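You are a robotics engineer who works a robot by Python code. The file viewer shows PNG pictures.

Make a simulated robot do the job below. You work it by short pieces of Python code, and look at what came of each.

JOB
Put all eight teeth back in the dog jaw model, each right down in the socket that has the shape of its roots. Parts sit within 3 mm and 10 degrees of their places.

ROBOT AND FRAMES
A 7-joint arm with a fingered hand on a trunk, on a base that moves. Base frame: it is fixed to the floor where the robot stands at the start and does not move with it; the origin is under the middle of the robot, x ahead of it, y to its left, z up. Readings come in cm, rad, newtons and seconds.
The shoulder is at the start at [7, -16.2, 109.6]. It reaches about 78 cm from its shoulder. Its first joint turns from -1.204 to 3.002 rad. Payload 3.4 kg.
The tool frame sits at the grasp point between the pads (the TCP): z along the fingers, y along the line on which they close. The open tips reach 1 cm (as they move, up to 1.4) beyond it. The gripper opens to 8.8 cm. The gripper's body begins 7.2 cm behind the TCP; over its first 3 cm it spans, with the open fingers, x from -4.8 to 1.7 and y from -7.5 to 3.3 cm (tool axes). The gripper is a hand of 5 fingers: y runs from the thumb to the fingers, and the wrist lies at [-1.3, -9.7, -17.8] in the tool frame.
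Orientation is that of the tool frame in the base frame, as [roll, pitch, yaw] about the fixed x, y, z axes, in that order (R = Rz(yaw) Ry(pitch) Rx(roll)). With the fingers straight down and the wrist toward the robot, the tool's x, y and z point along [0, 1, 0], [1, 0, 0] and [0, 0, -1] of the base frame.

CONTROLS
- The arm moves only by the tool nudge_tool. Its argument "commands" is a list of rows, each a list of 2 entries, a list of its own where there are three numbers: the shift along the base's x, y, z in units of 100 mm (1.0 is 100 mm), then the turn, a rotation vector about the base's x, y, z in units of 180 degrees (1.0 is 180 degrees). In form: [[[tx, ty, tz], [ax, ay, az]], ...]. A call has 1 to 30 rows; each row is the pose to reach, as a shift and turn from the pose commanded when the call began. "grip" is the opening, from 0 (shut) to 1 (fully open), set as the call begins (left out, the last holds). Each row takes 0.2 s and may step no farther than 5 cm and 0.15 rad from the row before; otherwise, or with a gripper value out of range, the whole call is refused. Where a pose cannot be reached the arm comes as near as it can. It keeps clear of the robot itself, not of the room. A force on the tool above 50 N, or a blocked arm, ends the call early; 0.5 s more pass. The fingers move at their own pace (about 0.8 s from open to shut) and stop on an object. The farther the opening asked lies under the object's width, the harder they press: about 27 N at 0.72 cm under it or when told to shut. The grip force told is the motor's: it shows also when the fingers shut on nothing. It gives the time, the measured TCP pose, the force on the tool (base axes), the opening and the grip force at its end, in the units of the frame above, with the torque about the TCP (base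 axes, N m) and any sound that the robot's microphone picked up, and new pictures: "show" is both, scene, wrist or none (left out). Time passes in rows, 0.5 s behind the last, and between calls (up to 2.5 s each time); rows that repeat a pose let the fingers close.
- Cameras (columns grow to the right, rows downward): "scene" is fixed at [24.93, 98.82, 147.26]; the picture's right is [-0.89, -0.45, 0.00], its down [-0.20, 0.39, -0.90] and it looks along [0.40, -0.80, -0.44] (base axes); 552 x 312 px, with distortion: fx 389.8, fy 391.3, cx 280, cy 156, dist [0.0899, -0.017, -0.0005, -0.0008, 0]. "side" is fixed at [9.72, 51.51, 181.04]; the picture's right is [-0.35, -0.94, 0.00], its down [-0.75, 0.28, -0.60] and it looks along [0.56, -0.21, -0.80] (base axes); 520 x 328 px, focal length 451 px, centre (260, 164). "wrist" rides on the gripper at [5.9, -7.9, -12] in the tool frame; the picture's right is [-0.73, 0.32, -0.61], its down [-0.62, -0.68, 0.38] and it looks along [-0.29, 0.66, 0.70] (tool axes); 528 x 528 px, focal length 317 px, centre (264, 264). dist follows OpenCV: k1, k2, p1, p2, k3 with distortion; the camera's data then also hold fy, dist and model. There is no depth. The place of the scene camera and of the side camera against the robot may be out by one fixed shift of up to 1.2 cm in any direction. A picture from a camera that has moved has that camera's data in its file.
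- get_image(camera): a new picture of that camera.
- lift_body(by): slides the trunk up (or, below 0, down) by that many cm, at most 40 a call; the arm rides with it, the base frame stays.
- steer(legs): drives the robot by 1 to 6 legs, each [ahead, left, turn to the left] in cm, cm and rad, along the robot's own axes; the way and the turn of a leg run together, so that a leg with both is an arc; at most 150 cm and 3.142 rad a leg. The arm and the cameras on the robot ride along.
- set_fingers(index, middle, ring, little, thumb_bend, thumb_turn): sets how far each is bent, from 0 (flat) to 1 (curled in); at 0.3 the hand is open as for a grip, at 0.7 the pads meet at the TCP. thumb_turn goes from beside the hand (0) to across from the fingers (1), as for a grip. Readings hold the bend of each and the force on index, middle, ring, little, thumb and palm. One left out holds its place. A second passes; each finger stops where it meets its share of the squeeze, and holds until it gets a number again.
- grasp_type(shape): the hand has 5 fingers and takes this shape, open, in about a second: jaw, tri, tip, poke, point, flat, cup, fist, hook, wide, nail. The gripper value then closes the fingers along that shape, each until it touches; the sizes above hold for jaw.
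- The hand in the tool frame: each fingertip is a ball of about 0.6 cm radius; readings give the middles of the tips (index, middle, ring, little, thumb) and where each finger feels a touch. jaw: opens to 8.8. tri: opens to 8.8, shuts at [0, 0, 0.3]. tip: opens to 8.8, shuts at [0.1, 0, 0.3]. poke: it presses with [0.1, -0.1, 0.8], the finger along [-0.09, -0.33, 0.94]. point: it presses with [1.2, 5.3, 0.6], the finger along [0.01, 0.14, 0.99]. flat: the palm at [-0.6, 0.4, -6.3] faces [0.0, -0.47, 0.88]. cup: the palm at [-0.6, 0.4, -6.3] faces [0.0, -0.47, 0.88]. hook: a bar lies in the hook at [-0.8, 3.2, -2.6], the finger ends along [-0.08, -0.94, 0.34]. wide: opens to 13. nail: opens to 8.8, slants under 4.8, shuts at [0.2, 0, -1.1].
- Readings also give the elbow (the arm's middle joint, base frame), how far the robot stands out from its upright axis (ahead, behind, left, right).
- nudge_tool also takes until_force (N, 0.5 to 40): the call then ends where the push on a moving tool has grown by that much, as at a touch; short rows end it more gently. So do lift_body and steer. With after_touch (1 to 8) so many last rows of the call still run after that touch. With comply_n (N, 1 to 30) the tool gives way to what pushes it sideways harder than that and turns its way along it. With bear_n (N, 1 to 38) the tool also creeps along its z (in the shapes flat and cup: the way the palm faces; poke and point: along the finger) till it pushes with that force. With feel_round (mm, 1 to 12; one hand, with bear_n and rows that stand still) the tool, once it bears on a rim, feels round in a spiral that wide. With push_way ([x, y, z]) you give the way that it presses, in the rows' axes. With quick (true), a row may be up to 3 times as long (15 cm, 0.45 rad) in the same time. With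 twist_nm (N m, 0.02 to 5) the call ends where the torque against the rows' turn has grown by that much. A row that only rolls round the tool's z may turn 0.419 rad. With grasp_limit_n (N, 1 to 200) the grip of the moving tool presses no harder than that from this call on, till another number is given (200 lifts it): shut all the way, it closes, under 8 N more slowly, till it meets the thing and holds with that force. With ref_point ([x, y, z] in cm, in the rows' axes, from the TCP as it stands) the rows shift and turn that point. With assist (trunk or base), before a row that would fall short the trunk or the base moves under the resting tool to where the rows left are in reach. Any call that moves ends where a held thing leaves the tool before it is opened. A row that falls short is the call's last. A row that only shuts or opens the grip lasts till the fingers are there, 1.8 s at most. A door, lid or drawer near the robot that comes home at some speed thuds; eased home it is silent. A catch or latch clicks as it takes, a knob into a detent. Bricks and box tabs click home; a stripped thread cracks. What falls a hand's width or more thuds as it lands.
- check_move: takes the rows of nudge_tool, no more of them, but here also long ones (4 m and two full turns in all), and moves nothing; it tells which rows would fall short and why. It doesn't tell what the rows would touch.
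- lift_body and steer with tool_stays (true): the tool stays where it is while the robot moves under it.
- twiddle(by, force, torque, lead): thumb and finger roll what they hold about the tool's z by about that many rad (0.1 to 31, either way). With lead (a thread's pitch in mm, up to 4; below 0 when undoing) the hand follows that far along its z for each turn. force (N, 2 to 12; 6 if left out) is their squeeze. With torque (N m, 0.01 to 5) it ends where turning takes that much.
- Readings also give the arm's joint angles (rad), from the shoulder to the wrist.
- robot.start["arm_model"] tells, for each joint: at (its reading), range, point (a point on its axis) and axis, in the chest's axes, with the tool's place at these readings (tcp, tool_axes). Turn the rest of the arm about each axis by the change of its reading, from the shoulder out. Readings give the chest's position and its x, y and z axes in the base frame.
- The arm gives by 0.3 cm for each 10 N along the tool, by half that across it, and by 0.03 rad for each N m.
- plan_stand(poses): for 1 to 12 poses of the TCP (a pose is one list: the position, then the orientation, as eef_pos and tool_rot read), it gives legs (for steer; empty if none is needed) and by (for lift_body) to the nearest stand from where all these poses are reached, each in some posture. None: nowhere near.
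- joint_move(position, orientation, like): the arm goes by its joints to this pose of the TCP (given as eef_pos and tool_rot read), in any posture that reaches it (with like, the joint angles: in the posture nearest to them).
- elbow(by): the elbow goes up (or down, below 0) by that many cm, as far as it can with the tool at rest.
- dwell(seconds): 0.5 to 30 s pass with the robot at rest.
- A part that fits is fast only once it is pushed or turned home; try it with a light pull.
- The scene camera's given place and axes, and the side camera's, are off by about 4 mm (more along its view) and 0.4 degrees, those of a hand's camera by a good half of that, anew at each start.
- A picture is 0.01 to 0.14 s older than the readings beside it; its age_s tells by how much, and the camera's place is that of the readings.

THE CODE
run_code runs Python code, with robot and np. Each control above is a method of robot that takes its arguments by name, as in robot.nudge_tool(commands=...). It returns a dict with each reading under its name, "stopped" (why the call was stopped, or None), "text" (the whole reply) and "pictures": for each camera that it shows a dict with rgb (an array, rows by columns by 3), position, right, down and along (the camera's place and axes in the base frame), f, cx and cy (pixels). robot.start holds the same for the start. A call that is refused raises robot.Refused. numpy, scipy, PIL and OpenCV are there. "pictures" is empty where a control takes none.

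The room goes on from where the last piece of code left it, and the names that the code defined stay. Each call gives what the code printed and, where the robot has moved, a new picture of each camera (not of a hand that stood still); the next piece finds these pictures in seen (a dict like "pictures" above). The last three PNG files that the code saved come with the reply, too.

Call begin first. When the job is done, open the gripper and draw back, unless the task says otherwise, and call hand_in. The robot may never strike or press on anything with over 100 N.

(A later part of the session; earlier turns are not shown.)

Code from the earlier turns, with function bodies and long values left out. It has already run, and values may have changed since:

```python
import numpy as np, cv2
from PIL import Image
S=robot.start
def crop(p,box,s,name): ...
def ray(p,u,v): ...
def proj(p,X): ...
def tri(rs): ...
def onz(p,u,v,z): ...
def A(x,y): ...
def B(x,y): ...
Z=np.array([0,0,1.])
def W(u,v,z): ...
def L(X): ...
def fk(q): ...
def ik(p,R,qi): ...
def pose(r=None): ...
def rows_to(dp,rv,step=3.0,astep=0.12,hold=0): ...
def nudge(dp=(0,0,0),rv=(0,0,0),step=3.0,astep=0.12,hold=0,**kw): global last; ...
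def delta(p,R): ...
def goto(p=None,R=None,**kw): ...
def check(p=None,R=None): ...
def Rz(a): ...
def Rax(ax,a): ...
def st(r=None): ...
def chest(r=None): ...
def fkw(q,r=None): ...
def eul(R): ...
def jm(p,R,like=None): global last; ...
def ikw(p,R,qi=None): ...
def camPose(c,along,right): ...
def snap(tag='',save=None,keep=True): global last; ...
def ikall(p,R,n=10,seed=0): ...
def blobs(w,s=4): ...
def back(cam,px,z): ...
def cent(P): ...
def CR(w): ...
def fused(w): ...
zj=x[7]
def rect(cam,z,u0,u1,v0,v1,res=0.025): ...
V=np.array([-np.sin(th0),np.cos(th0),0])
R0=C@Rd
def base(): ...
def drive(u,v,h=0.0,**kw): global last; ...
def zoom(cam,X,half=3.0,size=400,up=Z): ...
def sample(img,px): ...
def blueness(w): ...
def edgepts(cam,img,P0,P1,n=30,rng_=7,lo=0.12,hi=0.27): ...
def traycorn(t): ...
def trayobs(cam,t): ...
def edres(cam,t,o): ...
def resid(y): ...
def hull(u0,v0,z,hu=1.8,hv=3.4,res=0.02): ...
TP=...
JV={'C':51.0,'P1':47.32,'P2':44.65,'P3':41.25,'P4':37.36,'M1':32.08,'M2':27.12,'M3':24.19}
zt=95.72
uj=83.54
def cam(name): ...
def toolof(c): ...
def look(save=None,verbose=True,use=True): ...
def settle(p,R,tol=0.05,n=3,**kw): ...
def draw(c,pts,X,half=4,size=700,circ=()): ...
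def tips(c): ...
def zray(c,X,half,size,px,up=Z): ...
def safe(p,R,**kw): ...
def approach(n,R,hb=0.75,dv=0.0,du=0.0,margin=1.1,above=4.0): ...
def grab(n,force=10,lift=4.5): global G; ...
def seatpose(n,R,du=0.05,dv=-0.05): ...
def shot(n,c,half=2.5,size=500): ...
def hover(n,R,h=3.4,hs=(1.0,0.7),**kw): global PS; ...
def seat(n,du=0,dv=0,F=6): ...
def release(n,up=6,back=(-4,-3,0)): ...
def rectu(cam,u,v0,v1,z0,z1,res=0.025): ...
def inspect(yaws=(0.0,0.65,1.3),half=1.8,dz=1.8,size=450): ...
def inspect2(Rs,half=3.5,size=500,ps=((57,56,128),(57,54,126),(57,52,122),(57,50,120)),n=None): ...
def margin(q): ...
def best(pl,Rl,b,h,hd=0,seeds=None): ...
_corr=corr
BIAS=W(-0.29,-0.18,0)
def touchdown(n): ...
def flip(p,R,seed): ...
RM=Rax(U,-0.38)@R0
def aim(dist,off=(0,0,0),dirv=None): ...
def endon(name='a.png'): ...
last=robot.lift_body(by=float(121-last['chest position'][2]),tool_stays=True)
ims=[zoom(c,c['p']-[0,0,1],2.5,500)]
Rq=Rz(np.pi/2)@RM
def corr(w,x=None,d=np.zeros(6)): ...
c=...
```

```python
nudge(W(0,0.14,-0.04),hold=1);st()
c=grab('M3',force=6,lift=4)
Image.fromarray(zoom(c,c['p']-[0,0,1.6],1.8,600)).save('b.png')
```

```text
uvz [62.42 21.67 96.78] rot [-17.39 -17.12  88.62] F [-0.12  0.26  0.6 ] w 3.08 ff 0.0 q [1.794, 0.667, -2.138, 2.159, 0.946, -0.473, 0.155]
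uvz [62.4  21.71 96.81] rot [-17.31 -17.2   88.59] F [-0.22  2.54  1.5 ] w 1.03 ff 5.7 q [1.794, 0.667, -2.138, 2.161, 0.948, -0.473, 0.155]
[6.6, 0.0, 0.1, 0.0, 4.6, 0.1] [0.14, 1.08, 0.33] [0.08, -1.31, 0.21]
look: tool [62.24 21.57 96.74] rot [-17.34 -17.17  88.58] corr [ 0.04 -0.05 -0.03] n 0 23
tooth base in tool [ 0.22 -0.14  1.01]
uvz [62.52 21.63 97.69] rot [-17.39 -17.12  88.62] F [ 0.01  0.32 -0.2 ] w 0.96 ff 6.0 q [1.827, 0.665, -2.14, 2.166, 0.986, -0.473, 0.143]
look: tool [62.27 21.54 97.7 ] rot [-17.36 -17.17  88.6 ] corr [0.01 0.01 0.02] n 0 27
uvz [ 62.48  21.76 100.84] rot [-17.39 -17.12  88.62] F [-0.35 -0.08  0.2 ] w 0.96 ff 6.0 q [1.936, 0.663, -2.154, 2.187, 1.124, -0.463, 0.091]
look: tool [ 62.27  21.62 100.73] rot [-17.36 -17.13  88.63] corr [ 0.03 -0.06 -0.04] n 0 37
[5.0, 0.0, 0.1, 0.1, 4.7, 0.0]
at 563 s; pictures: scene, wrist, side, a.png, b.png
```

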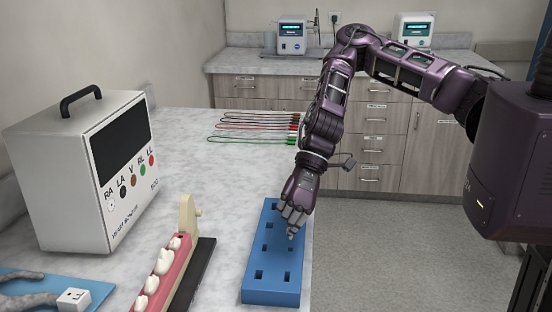

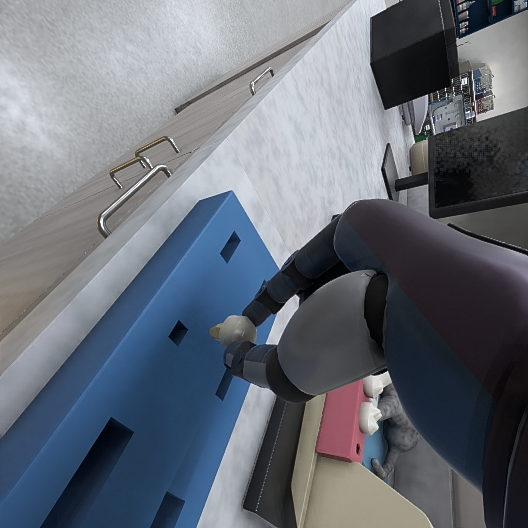

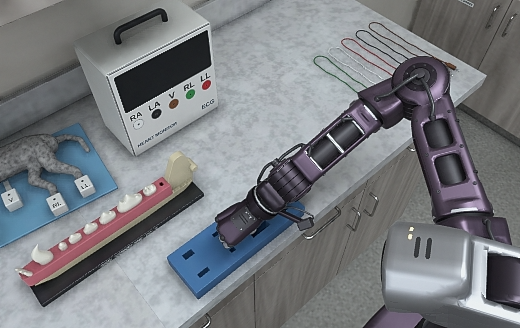

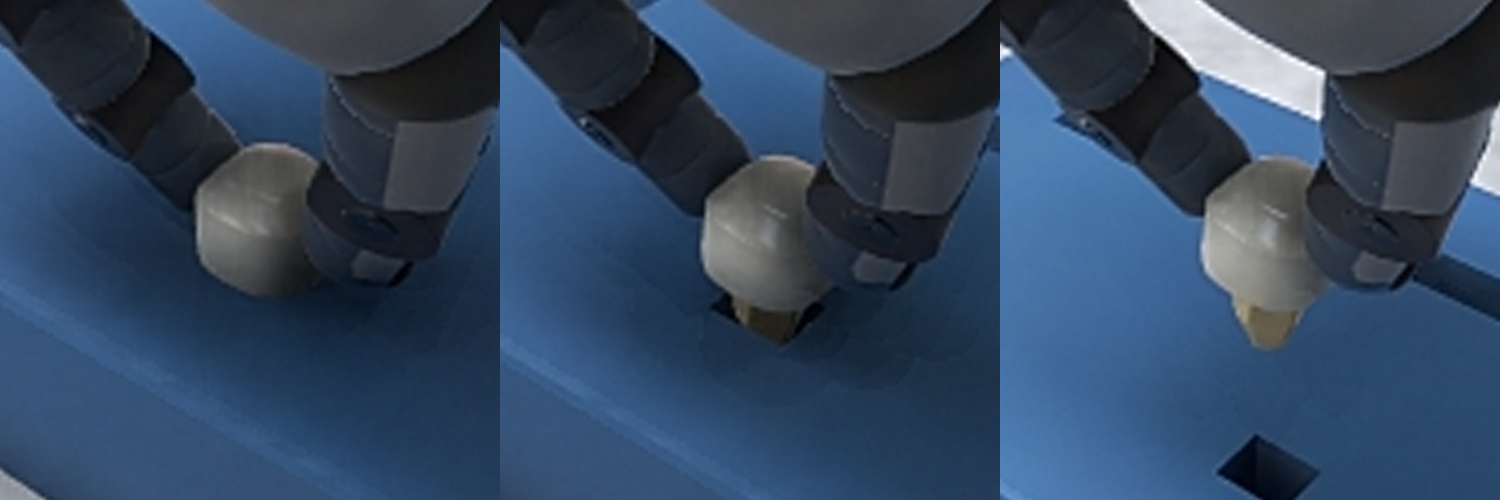

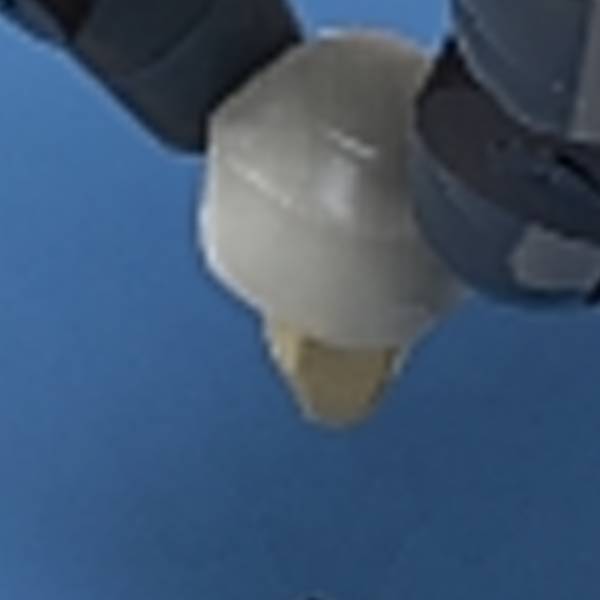

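```python
safe(W(64,22,104),Rq);safe(W(70,25,106),RM);
PS=seatpose('M3',RM,du=0.03,dv=0.0);print(L(PS),ikw(PS,RM))
safe(PS+W(-3,1,6),RM);safe(PS+[0,0,4.5],RM,step=1,until_force=4);nudge([0,0,-1.6],step=0.5,until_force=3);c=settle(PS+[0,0,2.9],RM,until_force=3,n=2);st()
ims=[shot('M3',c)]
nudge([0,0,-0.7],step=0.3,until_force=3);c=look();st();ims+=[shot('M3',c),zoom(cam('scene'),c['p']-[0,0,1.5],2.5,500)]
Image.fromarray(np.hstack(ims)).save('a.png')
```

```text
[ 83.71  24.36 100.25] (array([ 1.71, -0.08, -2.05,  0.95,  1.2 , -1.22,  1.05]), np.float64(0.002073541001867235))
look: tool [ 83.66  24.36 103.06] rot [-21.74  -0.02  -0.02] corr [0. 0. 0.] n 0 0
uvz [ 83.67  24.36 103.02] rot [-21.72   0.05  -0.11] F [ 0.23  0.34 -0.2 ] w 1.02 ff 3.4 q [1.705, -0.038, -1.866, 0.967, 1.105, -1.342, 0.981]
look: tool [ 83.64  24.23 102.4 ] rot [-21.72  -0.13  -0.1 ] corr [0. 0. 0.] n 0 0
uvz [ 83.66  24.29 102.39] rot [-21.72  -0.13  -0.08] F [-0.89 -0.95 -0.2 ] w 1.14 ff 2.9 q [1.693, -0.037, -1.869, 0.967, 1.094, -1.335, 0.988]
at 575 s; pictures: scene, wrist, side, a.png
```

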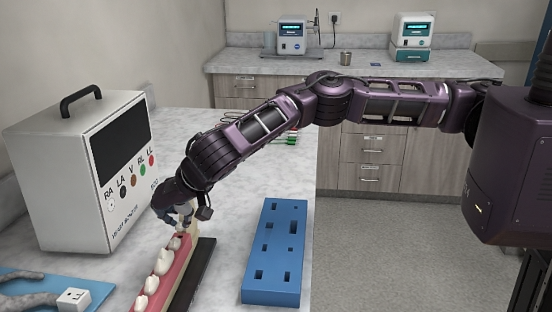

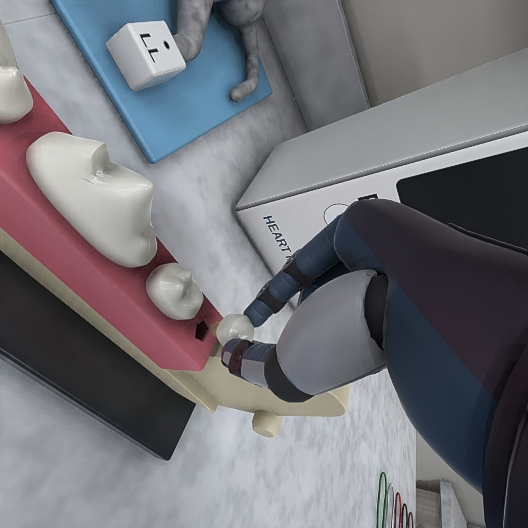

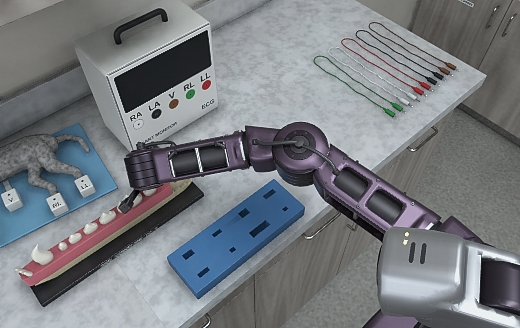

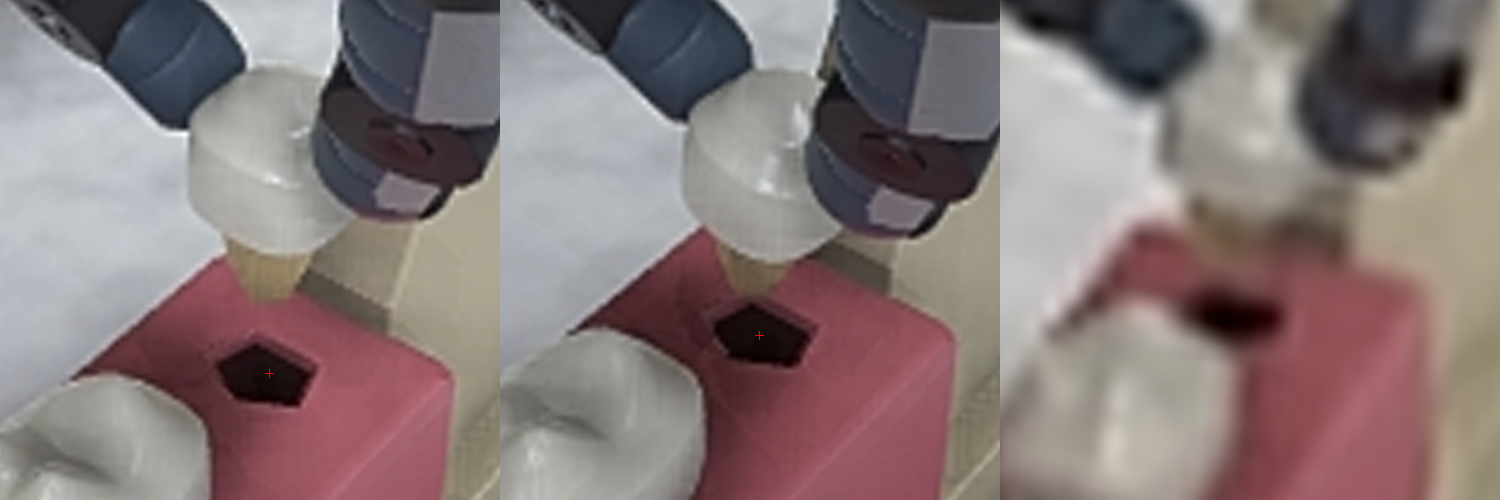

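```python
nudge(W(-0.04,0.1,0));ims=[]
for dz in(0.55,0.4,0.4):
    nudge([0,0,-dz],step=0.15,until_force=2.5);st();c=look();ims.append(draw(c,[],c['p']-[0,0,1.5],1.7,500))
    if last['stopped']:break
print(L(PS-c['p']),last['finger forces']);Image.fromarray(np.hstack(ims)).save('a.png')
```

```text
uvz [ 83.63  24.31 101.92] rot [-21.66  -0.02  -0.04] F [-0.5  -0.77 -0.2 ] w 1.09 ff 3.0 q [1.684, -0.038, -1.871, 0.972, 1.087, -1.333, 0.998]
look: tool [ 83.59  24.34 101.92] rot [-21.76  -0.05  -0.05] corr [0. 0. 0.] n 0 0
uvz [ 83.55  24.55 101.53] rot [-21.66  -0.07  -0.09] F [-0.27 -0.43  0.6 ] w 1.09 ff 3.5 q [1.677, -0.04, -1.873, 0.969, 1.082, -1.33, 1.002]
look: tool [ 83.57  24.52 101.52] rot [-21.67  -0.08  -0.1 ] corr [0. 0. 0.] n 0 0
uvz [ 83.56  24.34 101.16] rot [-21.72  -0.01  -0.1 ] F [1.08 0.02 0.6 ] w 0.97 ff 3.3 q [1.669, -0.042, -1.874, 0.965, 1.075, -1.325, 1.005]
look: tool [ 83.52  24.39 101.17] rot [-21.7   -0.05  -0.11] corr [0. 0. 0.] n 0 0
[ 0.19 -0.02 -0.92] [3.0, 0.0, 0.1, 0.1, 2.1, 0.1]
at 579 s; pictures: scene, wrist, side, a.png
```

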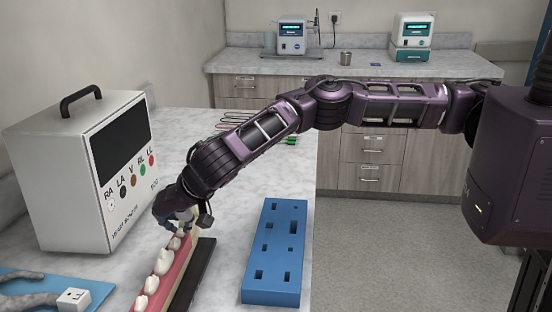

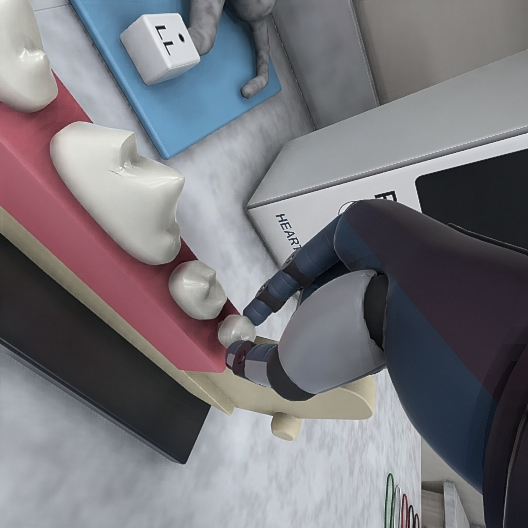

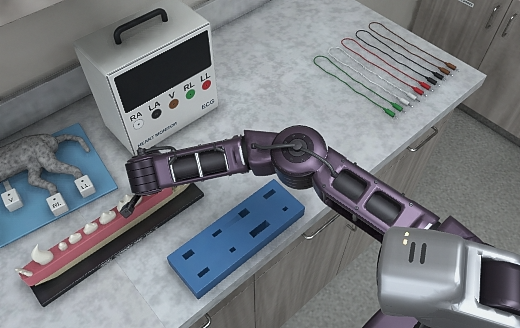

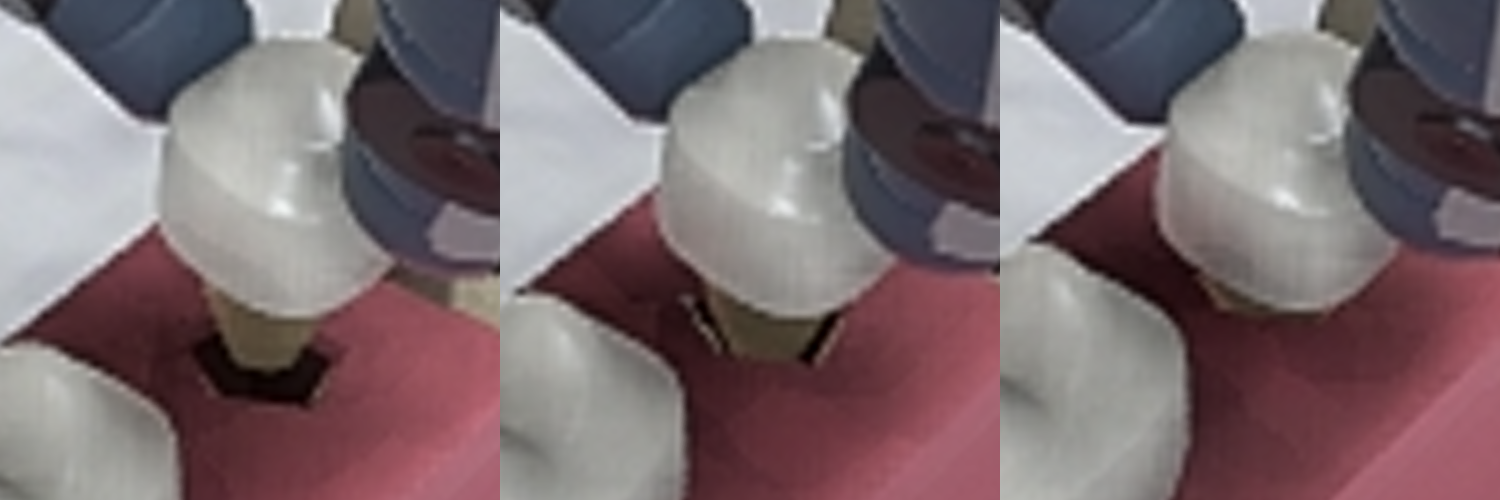

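```python
nudge(W(0.06,0,0));nudge([0,0,-1.1],step=0.1,until_force=3.5);st();c=look();print(L(PS-c['p']),last['finger forces'])
ims=[draw(c,[],c['p']-[0,0,1.0],2,600)]
nudge(grip=0.3,hold=4);st();c=look();ims.append(draw(c,[],c['p']-[0,0,1.0],2,600))
Image.fromarray(np.hstack(ims)).save('a.png')
nudge(W(0,1,5),step=1,until_force=4);safe(W(76,23,106),R0,hold=1);c=look()
Image.fromarray(zoom(c,W(uj,25.5,100),4,800)).save('b.png')
```

```text
STOP: stopped in row 9: the force on the tool changed by as much as was asked; the commanded pose now lies on the row's line, as far along as the tool got
uvz [ 83.7   24.38 100.67] rot [-21.72  -0.01  -0.1 ] F [ 0.42 -1.44  1.3 ] w 0.95 ff 5.3 q [1.667, -0.04, -1.833, 0.956, 1.056, -1.349, 0.979]
look: tool [ 83.74  24.44 100.61] rot [-21.73  -0.06  -0.11] corr [0. 0. 0.] n 0 0
[-0.03 -0.08 -0.36] [5.8, 0.1, 0.0, 0.0, 4.7, 0.0]
uvz [ 83.69  24.37 100.63] rot [-21.72  -0.05  -0.2 ] F [0.43 0.58 0.7 ] w 2.52 ff 0.0 q [1.667, -0.038, -1.833, 0.958, 1.056, -1.349, 0.981]
look: tool [ 83.73  24.44 100.57] rot [-21.73  -0.08  -0.17] corr [0. 0. 0.] n 0 0
look: tool [ 75.93  22.99 106.09] rot [-0.21  0.28 -0.29] corr [-0.03 -0.   -0.  ] n 0 19
at 587 s; pictures: scene, wrist, side, a.png, b.png
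```

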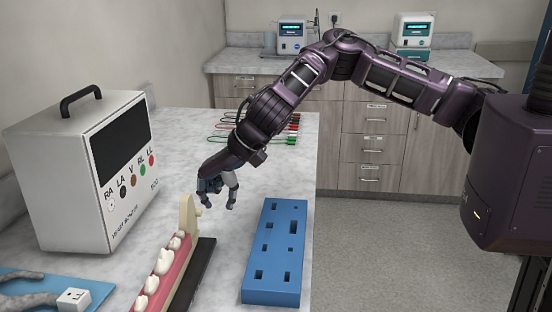

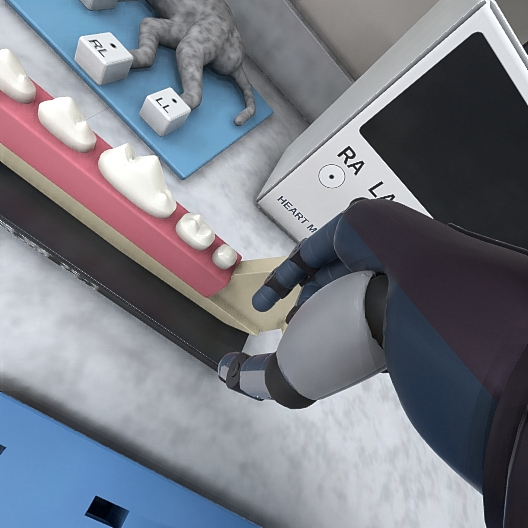

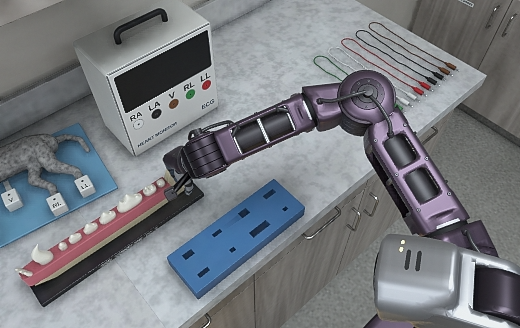

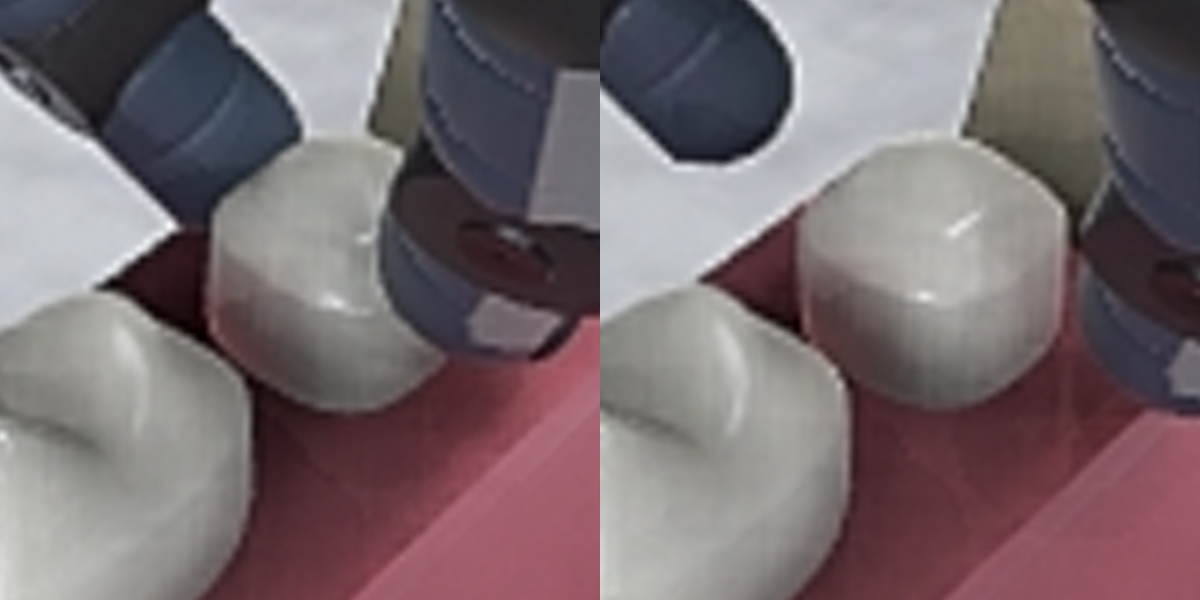

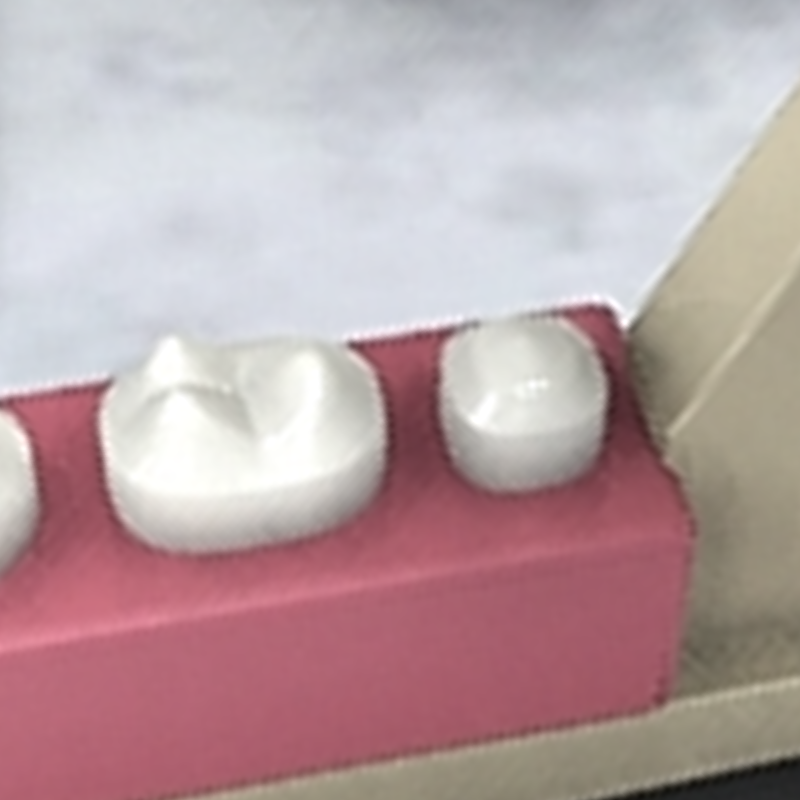

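```python
Rs=Rz(0.15)@Rax(V,-0.55)@R0;fin=[]
safe(W(74,20,106),R0)
for v in(15,24,33,41):
    p=W(75,v,101.5);ck=check(p,Rs)
    if not ck.startswith('every'):print(v,ck[:250]);continue
    goto(p,Rs,hold=1,until_force=5);c=look(use=False);fin.append(c);print(L(c['position']))
def strip(c,v0,v1):return rectu(c,uj,v0,v1,98,106 if v1>50 else 104,0.0125)
ims=[rectu(c,uj,L(c['position'])[1]-1.5,L(c['position'])[1]+12.5,98,103.5,0.0125)[:,:1119] for c in fin]
Image.fromarray(np.vstack(ims)).save('a.png')
```

```text
look: tool [ 74.99  15.05 101.44] rot [  2.56 -31.76   8.34] corr [0. 0. 0.] n 0 0
[ 61.38  18.75 107.64]
look: tool [ 74.99  23.87 101.25] rot [  2.56 -31.14   8.38] corr [0. 0. 0.] n 0 0
[ 61.44  27.57 107.6 ]
look: tool [ 74.8   33.07 101.7 ] rot [  2.05 -31.06   8.41] corr [0. 0. 0.] n 0 0
[ 61.26  36.85 108.02]
look: tool [ 75.12  41.09 101.37] rot [  2.1  -31.52   8.37] corr [0. 0. 0.] n 0 0
[ 61.54  44.87 107.59]
at 603 s; pictures: scene, wrist, side, a.png
```

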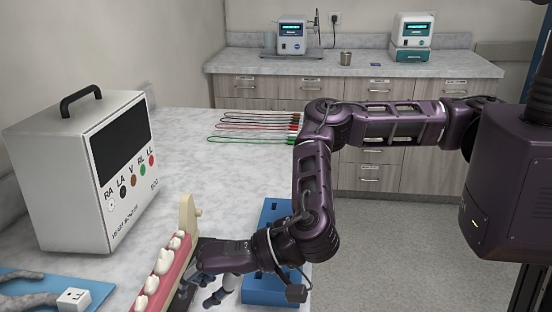

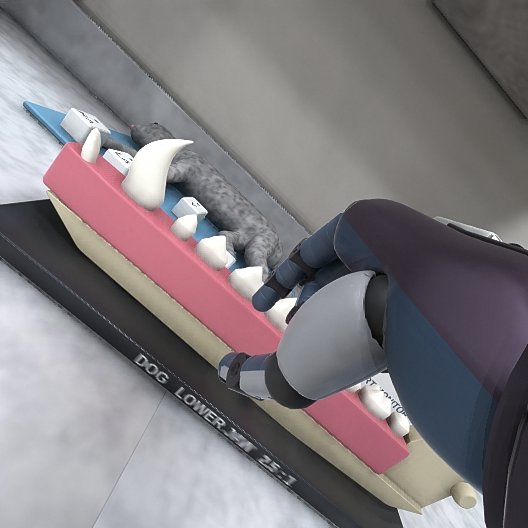

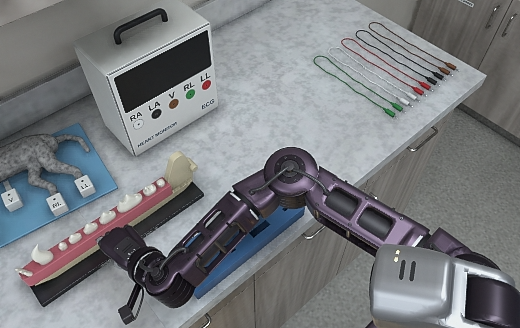

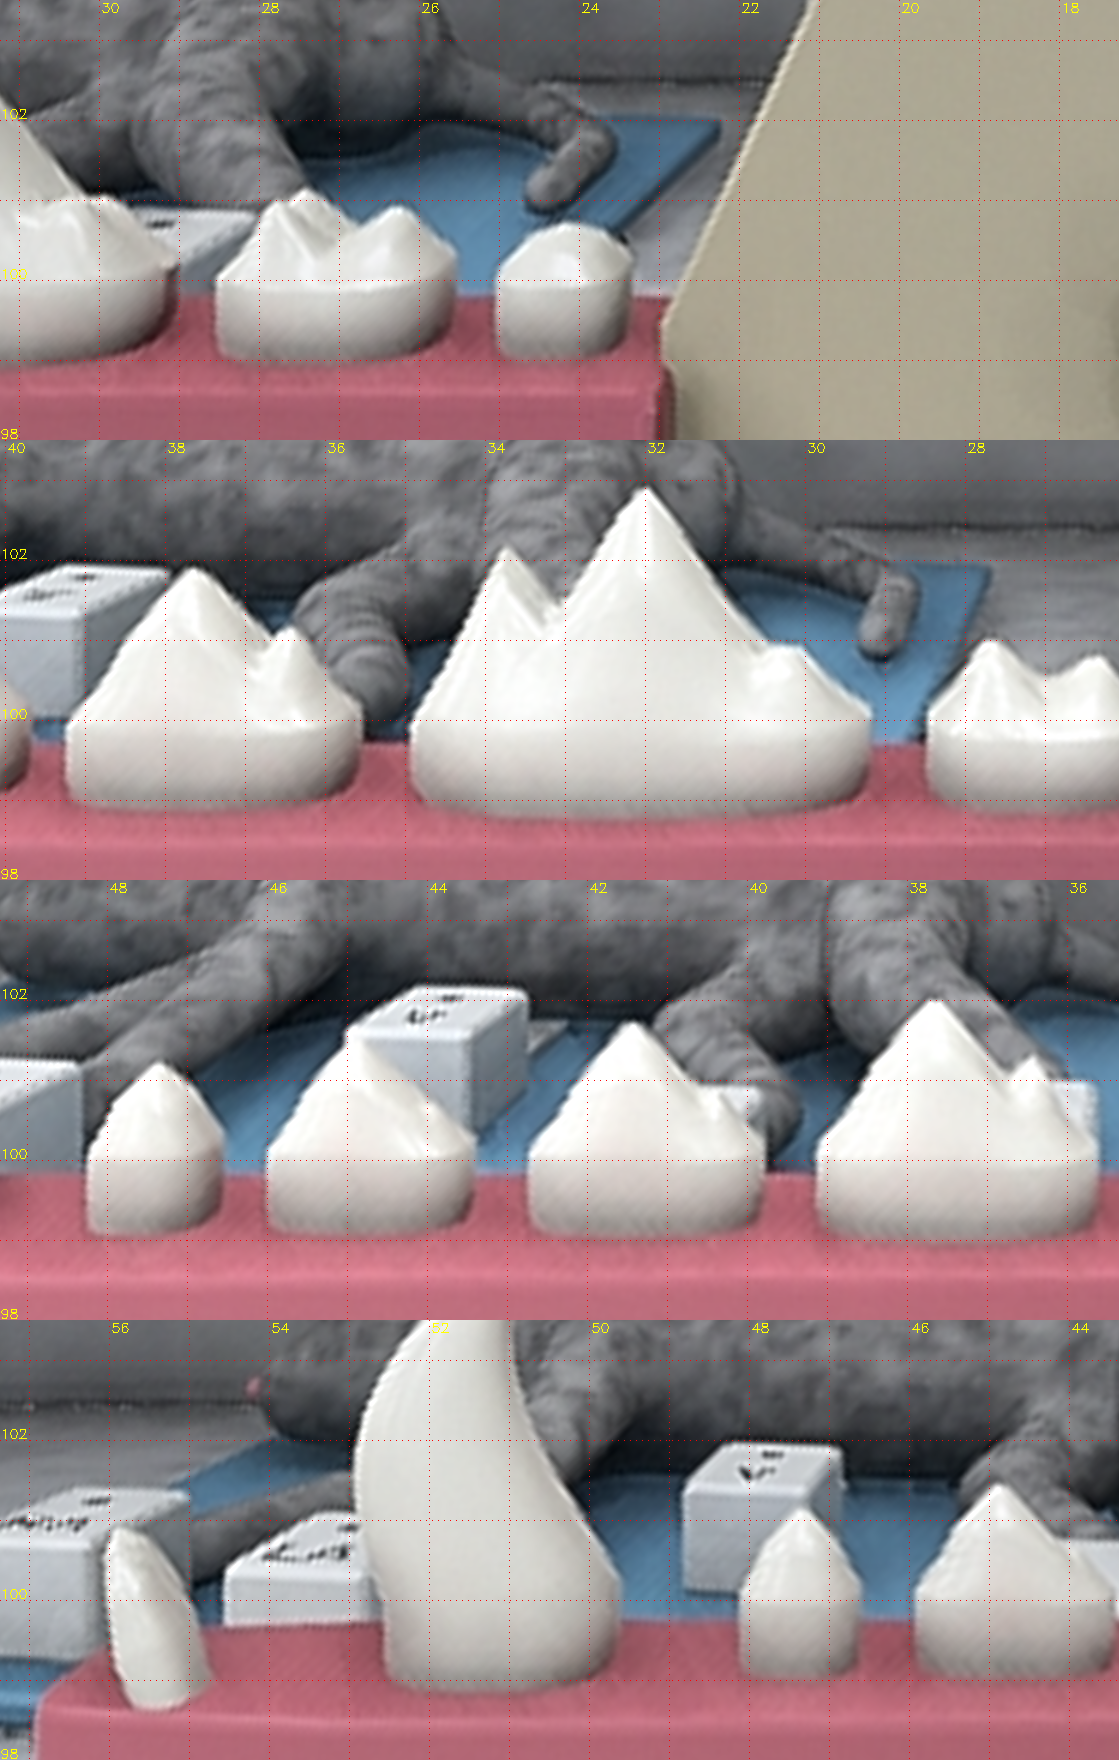

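```python
safe(W(72,36,108),R0);ims=[]
for v in(47,36,25):
    p,R=camPose(W(77,v,126),-Z,Rz(0.2)@(-V));ck=check(p,R)
    if not ck.startswith('every'):
        p,R=camPose(W(75,v-2,126),-Z,Rz(0.5)@(-V));ck=check(p,R)
    if not ck.startswith('every'):print(v,ck[:250]);continue
    goto(p,R,hold=1,until_force=5);c=look(use=False);print(L(c['position']))
    im=rect(c,zj+0.7,uj-2.5,uj+2.5,v-6.5,v+7.5,0.0125)[:400,:1119].copy();im[200,::6]=(255,0,0)
    for n,vv in JV.items():im[::6,int((v+7.5-vv)/.0125):int((v+7.5-vv)/.0125)+1]=(255,0,0) if 0<v+7.5-vv<13.9 else im[::6,int((v+7.5-vv)/.0125):int((v+7.5-vv)/.0125)+1]
    ims.append(im)
Image.fromarray(np.vstack(ims)).save('a.png')
```

```text
47 would fall short: row 6, 7 (row 6: joint 2, 6 at its end (1 is at the shoulder); short by 0.4 cm and 0.035 rad; no clear posture reaches the last pose from here; it does with the base 10.0 cm ahead and 0.0 to the left; it does with the tool turned by
look: tool [ 74.03  35.96 110.87] rot [ 26.64  37.89 -21.2 ] corr [0. 0. 0.] n 0 0
[ 77.07  35.83 125.97]
look: tool [ 74.24  24.81 110.78] rot [ 26.62  37.81 -21.2 ] corr [0. 0. 0.] n 0 0
[ 77.26  24.7  125.89]
at 612 s; pictures: scene, wrist, side, a.png
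```

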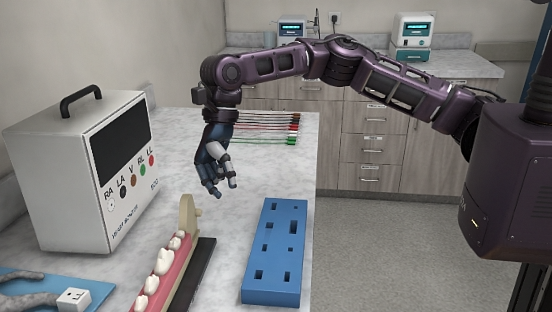

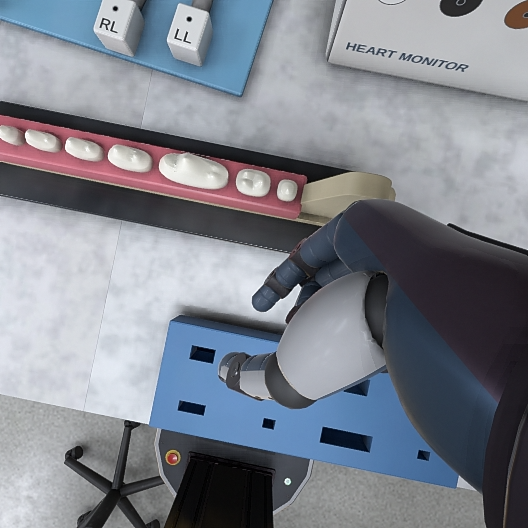

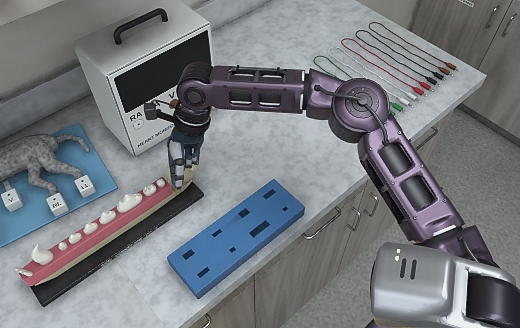

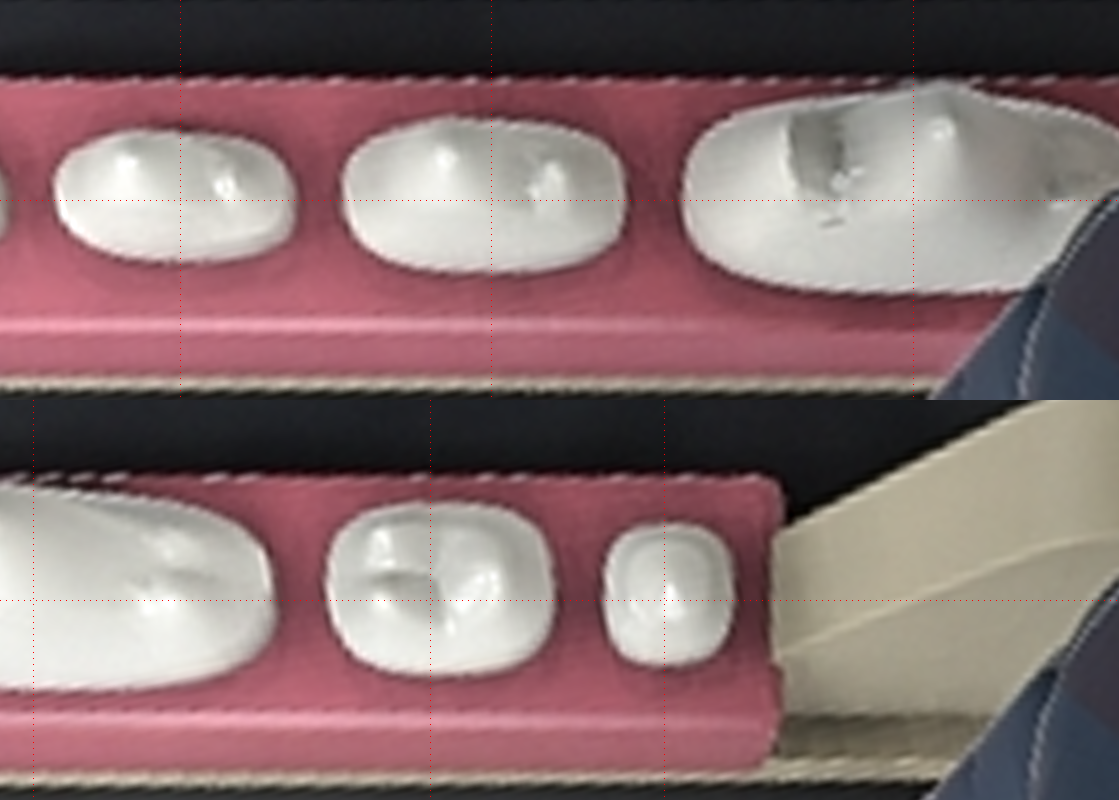

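```python
safe(W(70,32,114),Rz(0.2)@R0)
drive(24.5,32,0.0)
v=48
p,R=camPose(W(78,v,126),-Z,Rz(0.1)@(-V));safe(p,R,hold=1,until_force=5);c=look(use=False)
im=rect(c,zj+0.7,uj-2.5,uj+2.5,v-6.5,v+7.5,0.0125)[:400,:1119].copy();im[200,::6]=(255,0,0)
for n in('C','P1','P2'):im[::6,int((v+7.5-JV[n])/.0125)]=(255,0,0)
Image.fromarray(im).save('a.png')
```

```text
base [24.36 31.95] -0.009099999999999997
look: tool [ 74.96  48.12 110.82] rot [ 28.45  36.76 -26.71] corr [0. 0. 0.] n 0 0
at 620 s; pictures: scene, wrist, side, a.png
```

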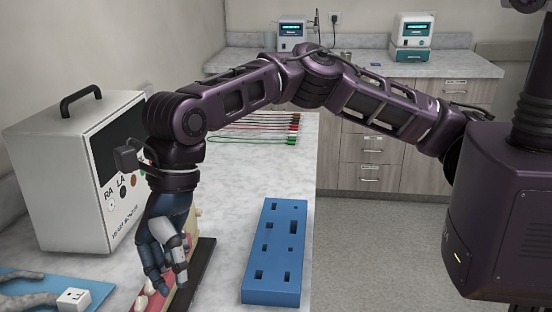

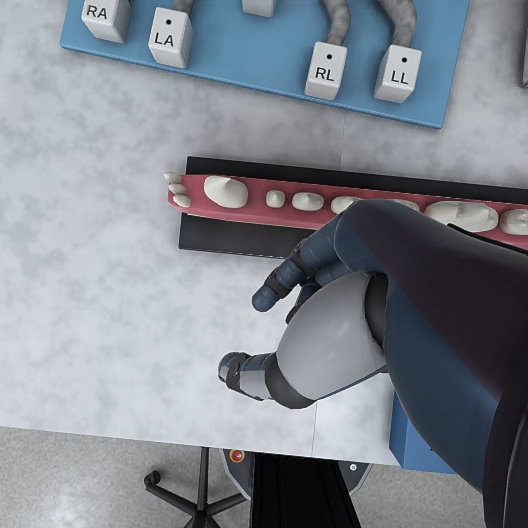

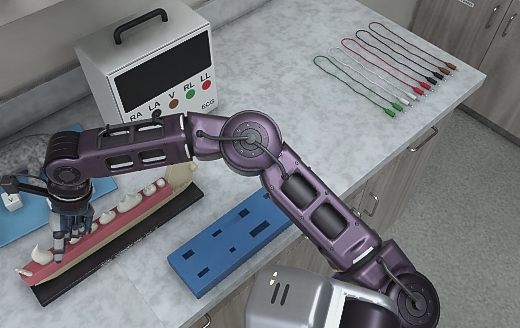

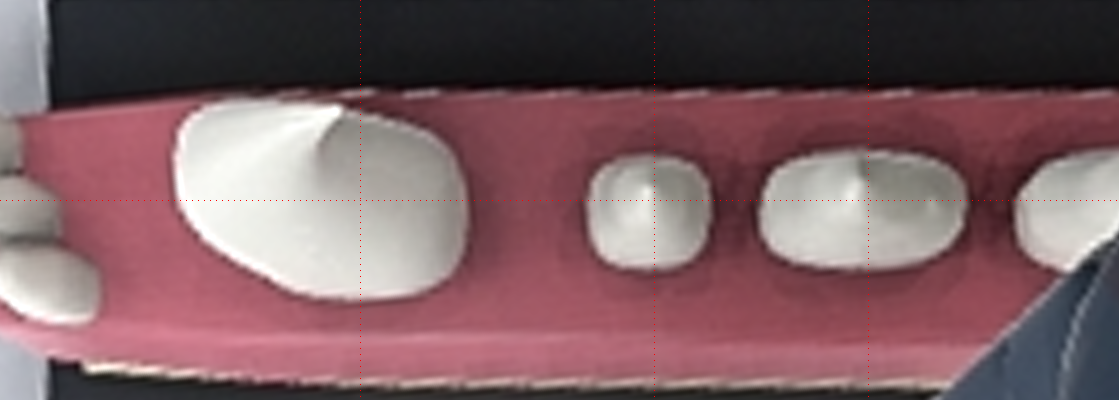

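```python
safe(W(66,36,120),Rz(0.2)@R0)
drive(20,18,0.0)
nudge(grip=1.0,hold=5);st()
a=cam('side');b=cam('scene')
Image.fromarray(np.hstack([cv2.resize(S['pictures']['side']['rgb'][130:328,0:330],None,fx=2.3,fy=2.3,interpolation=cv2.INTER_CUBIC),cv2.resize(a['rgb'][130:328,0:330],None,fx=2.3,fy=2.3,interpolation=cv2.INTER_CUBIC)])).save('a.png')
```

```text
base [20.14 18.08] -0.0131
uvz [ 61.7   22.15 120.12] rot [ 0.07 -0.14 11.47] F [1.02 0.15 0.5 ] w 8.17 ff 0.1 q [2.524, 0.333, -1.883, 1.953, 1.784, -1.152, 1.375]
at 631 s; pictures: scene, wrist, side, a.png
```

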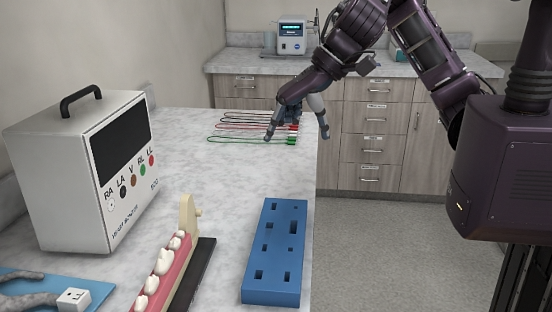

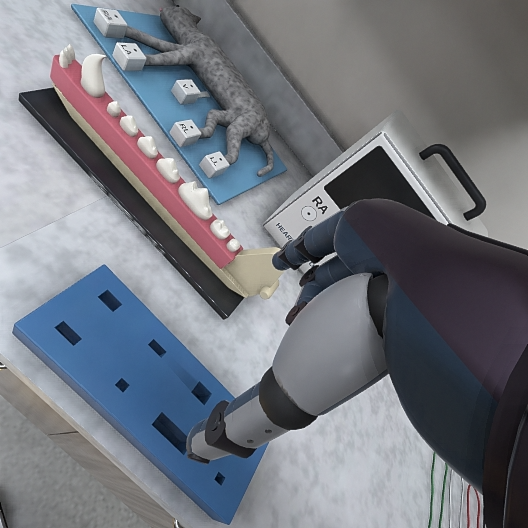

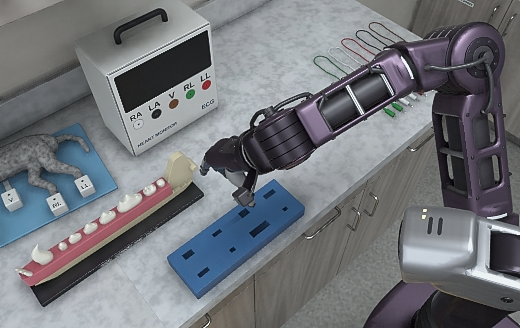

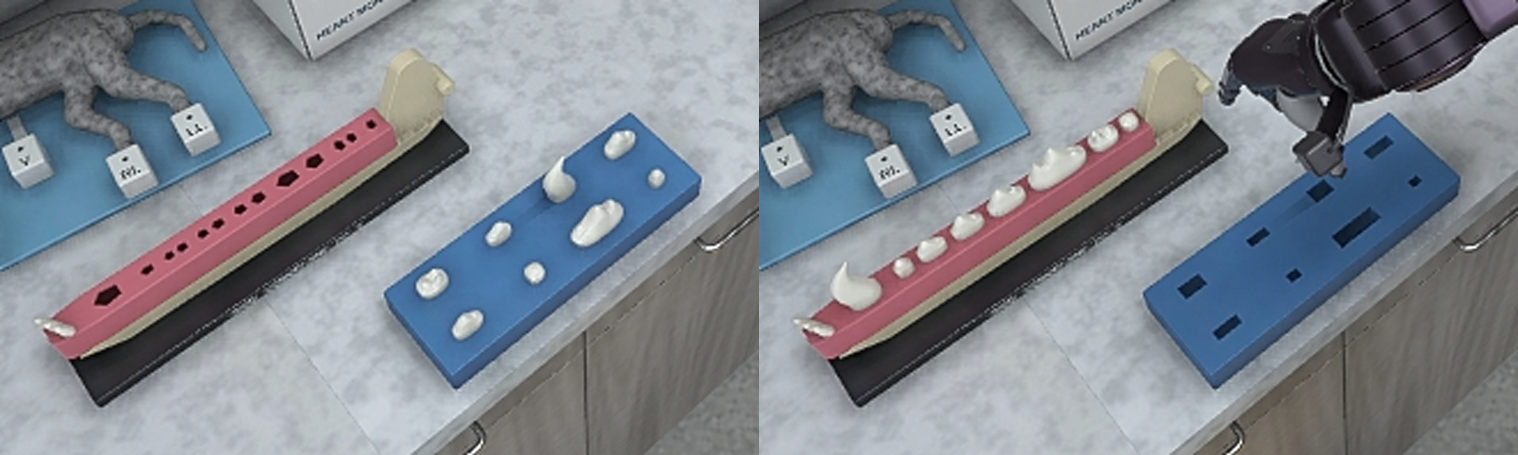

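Request:
hand_in()

```text
Handed in.
```

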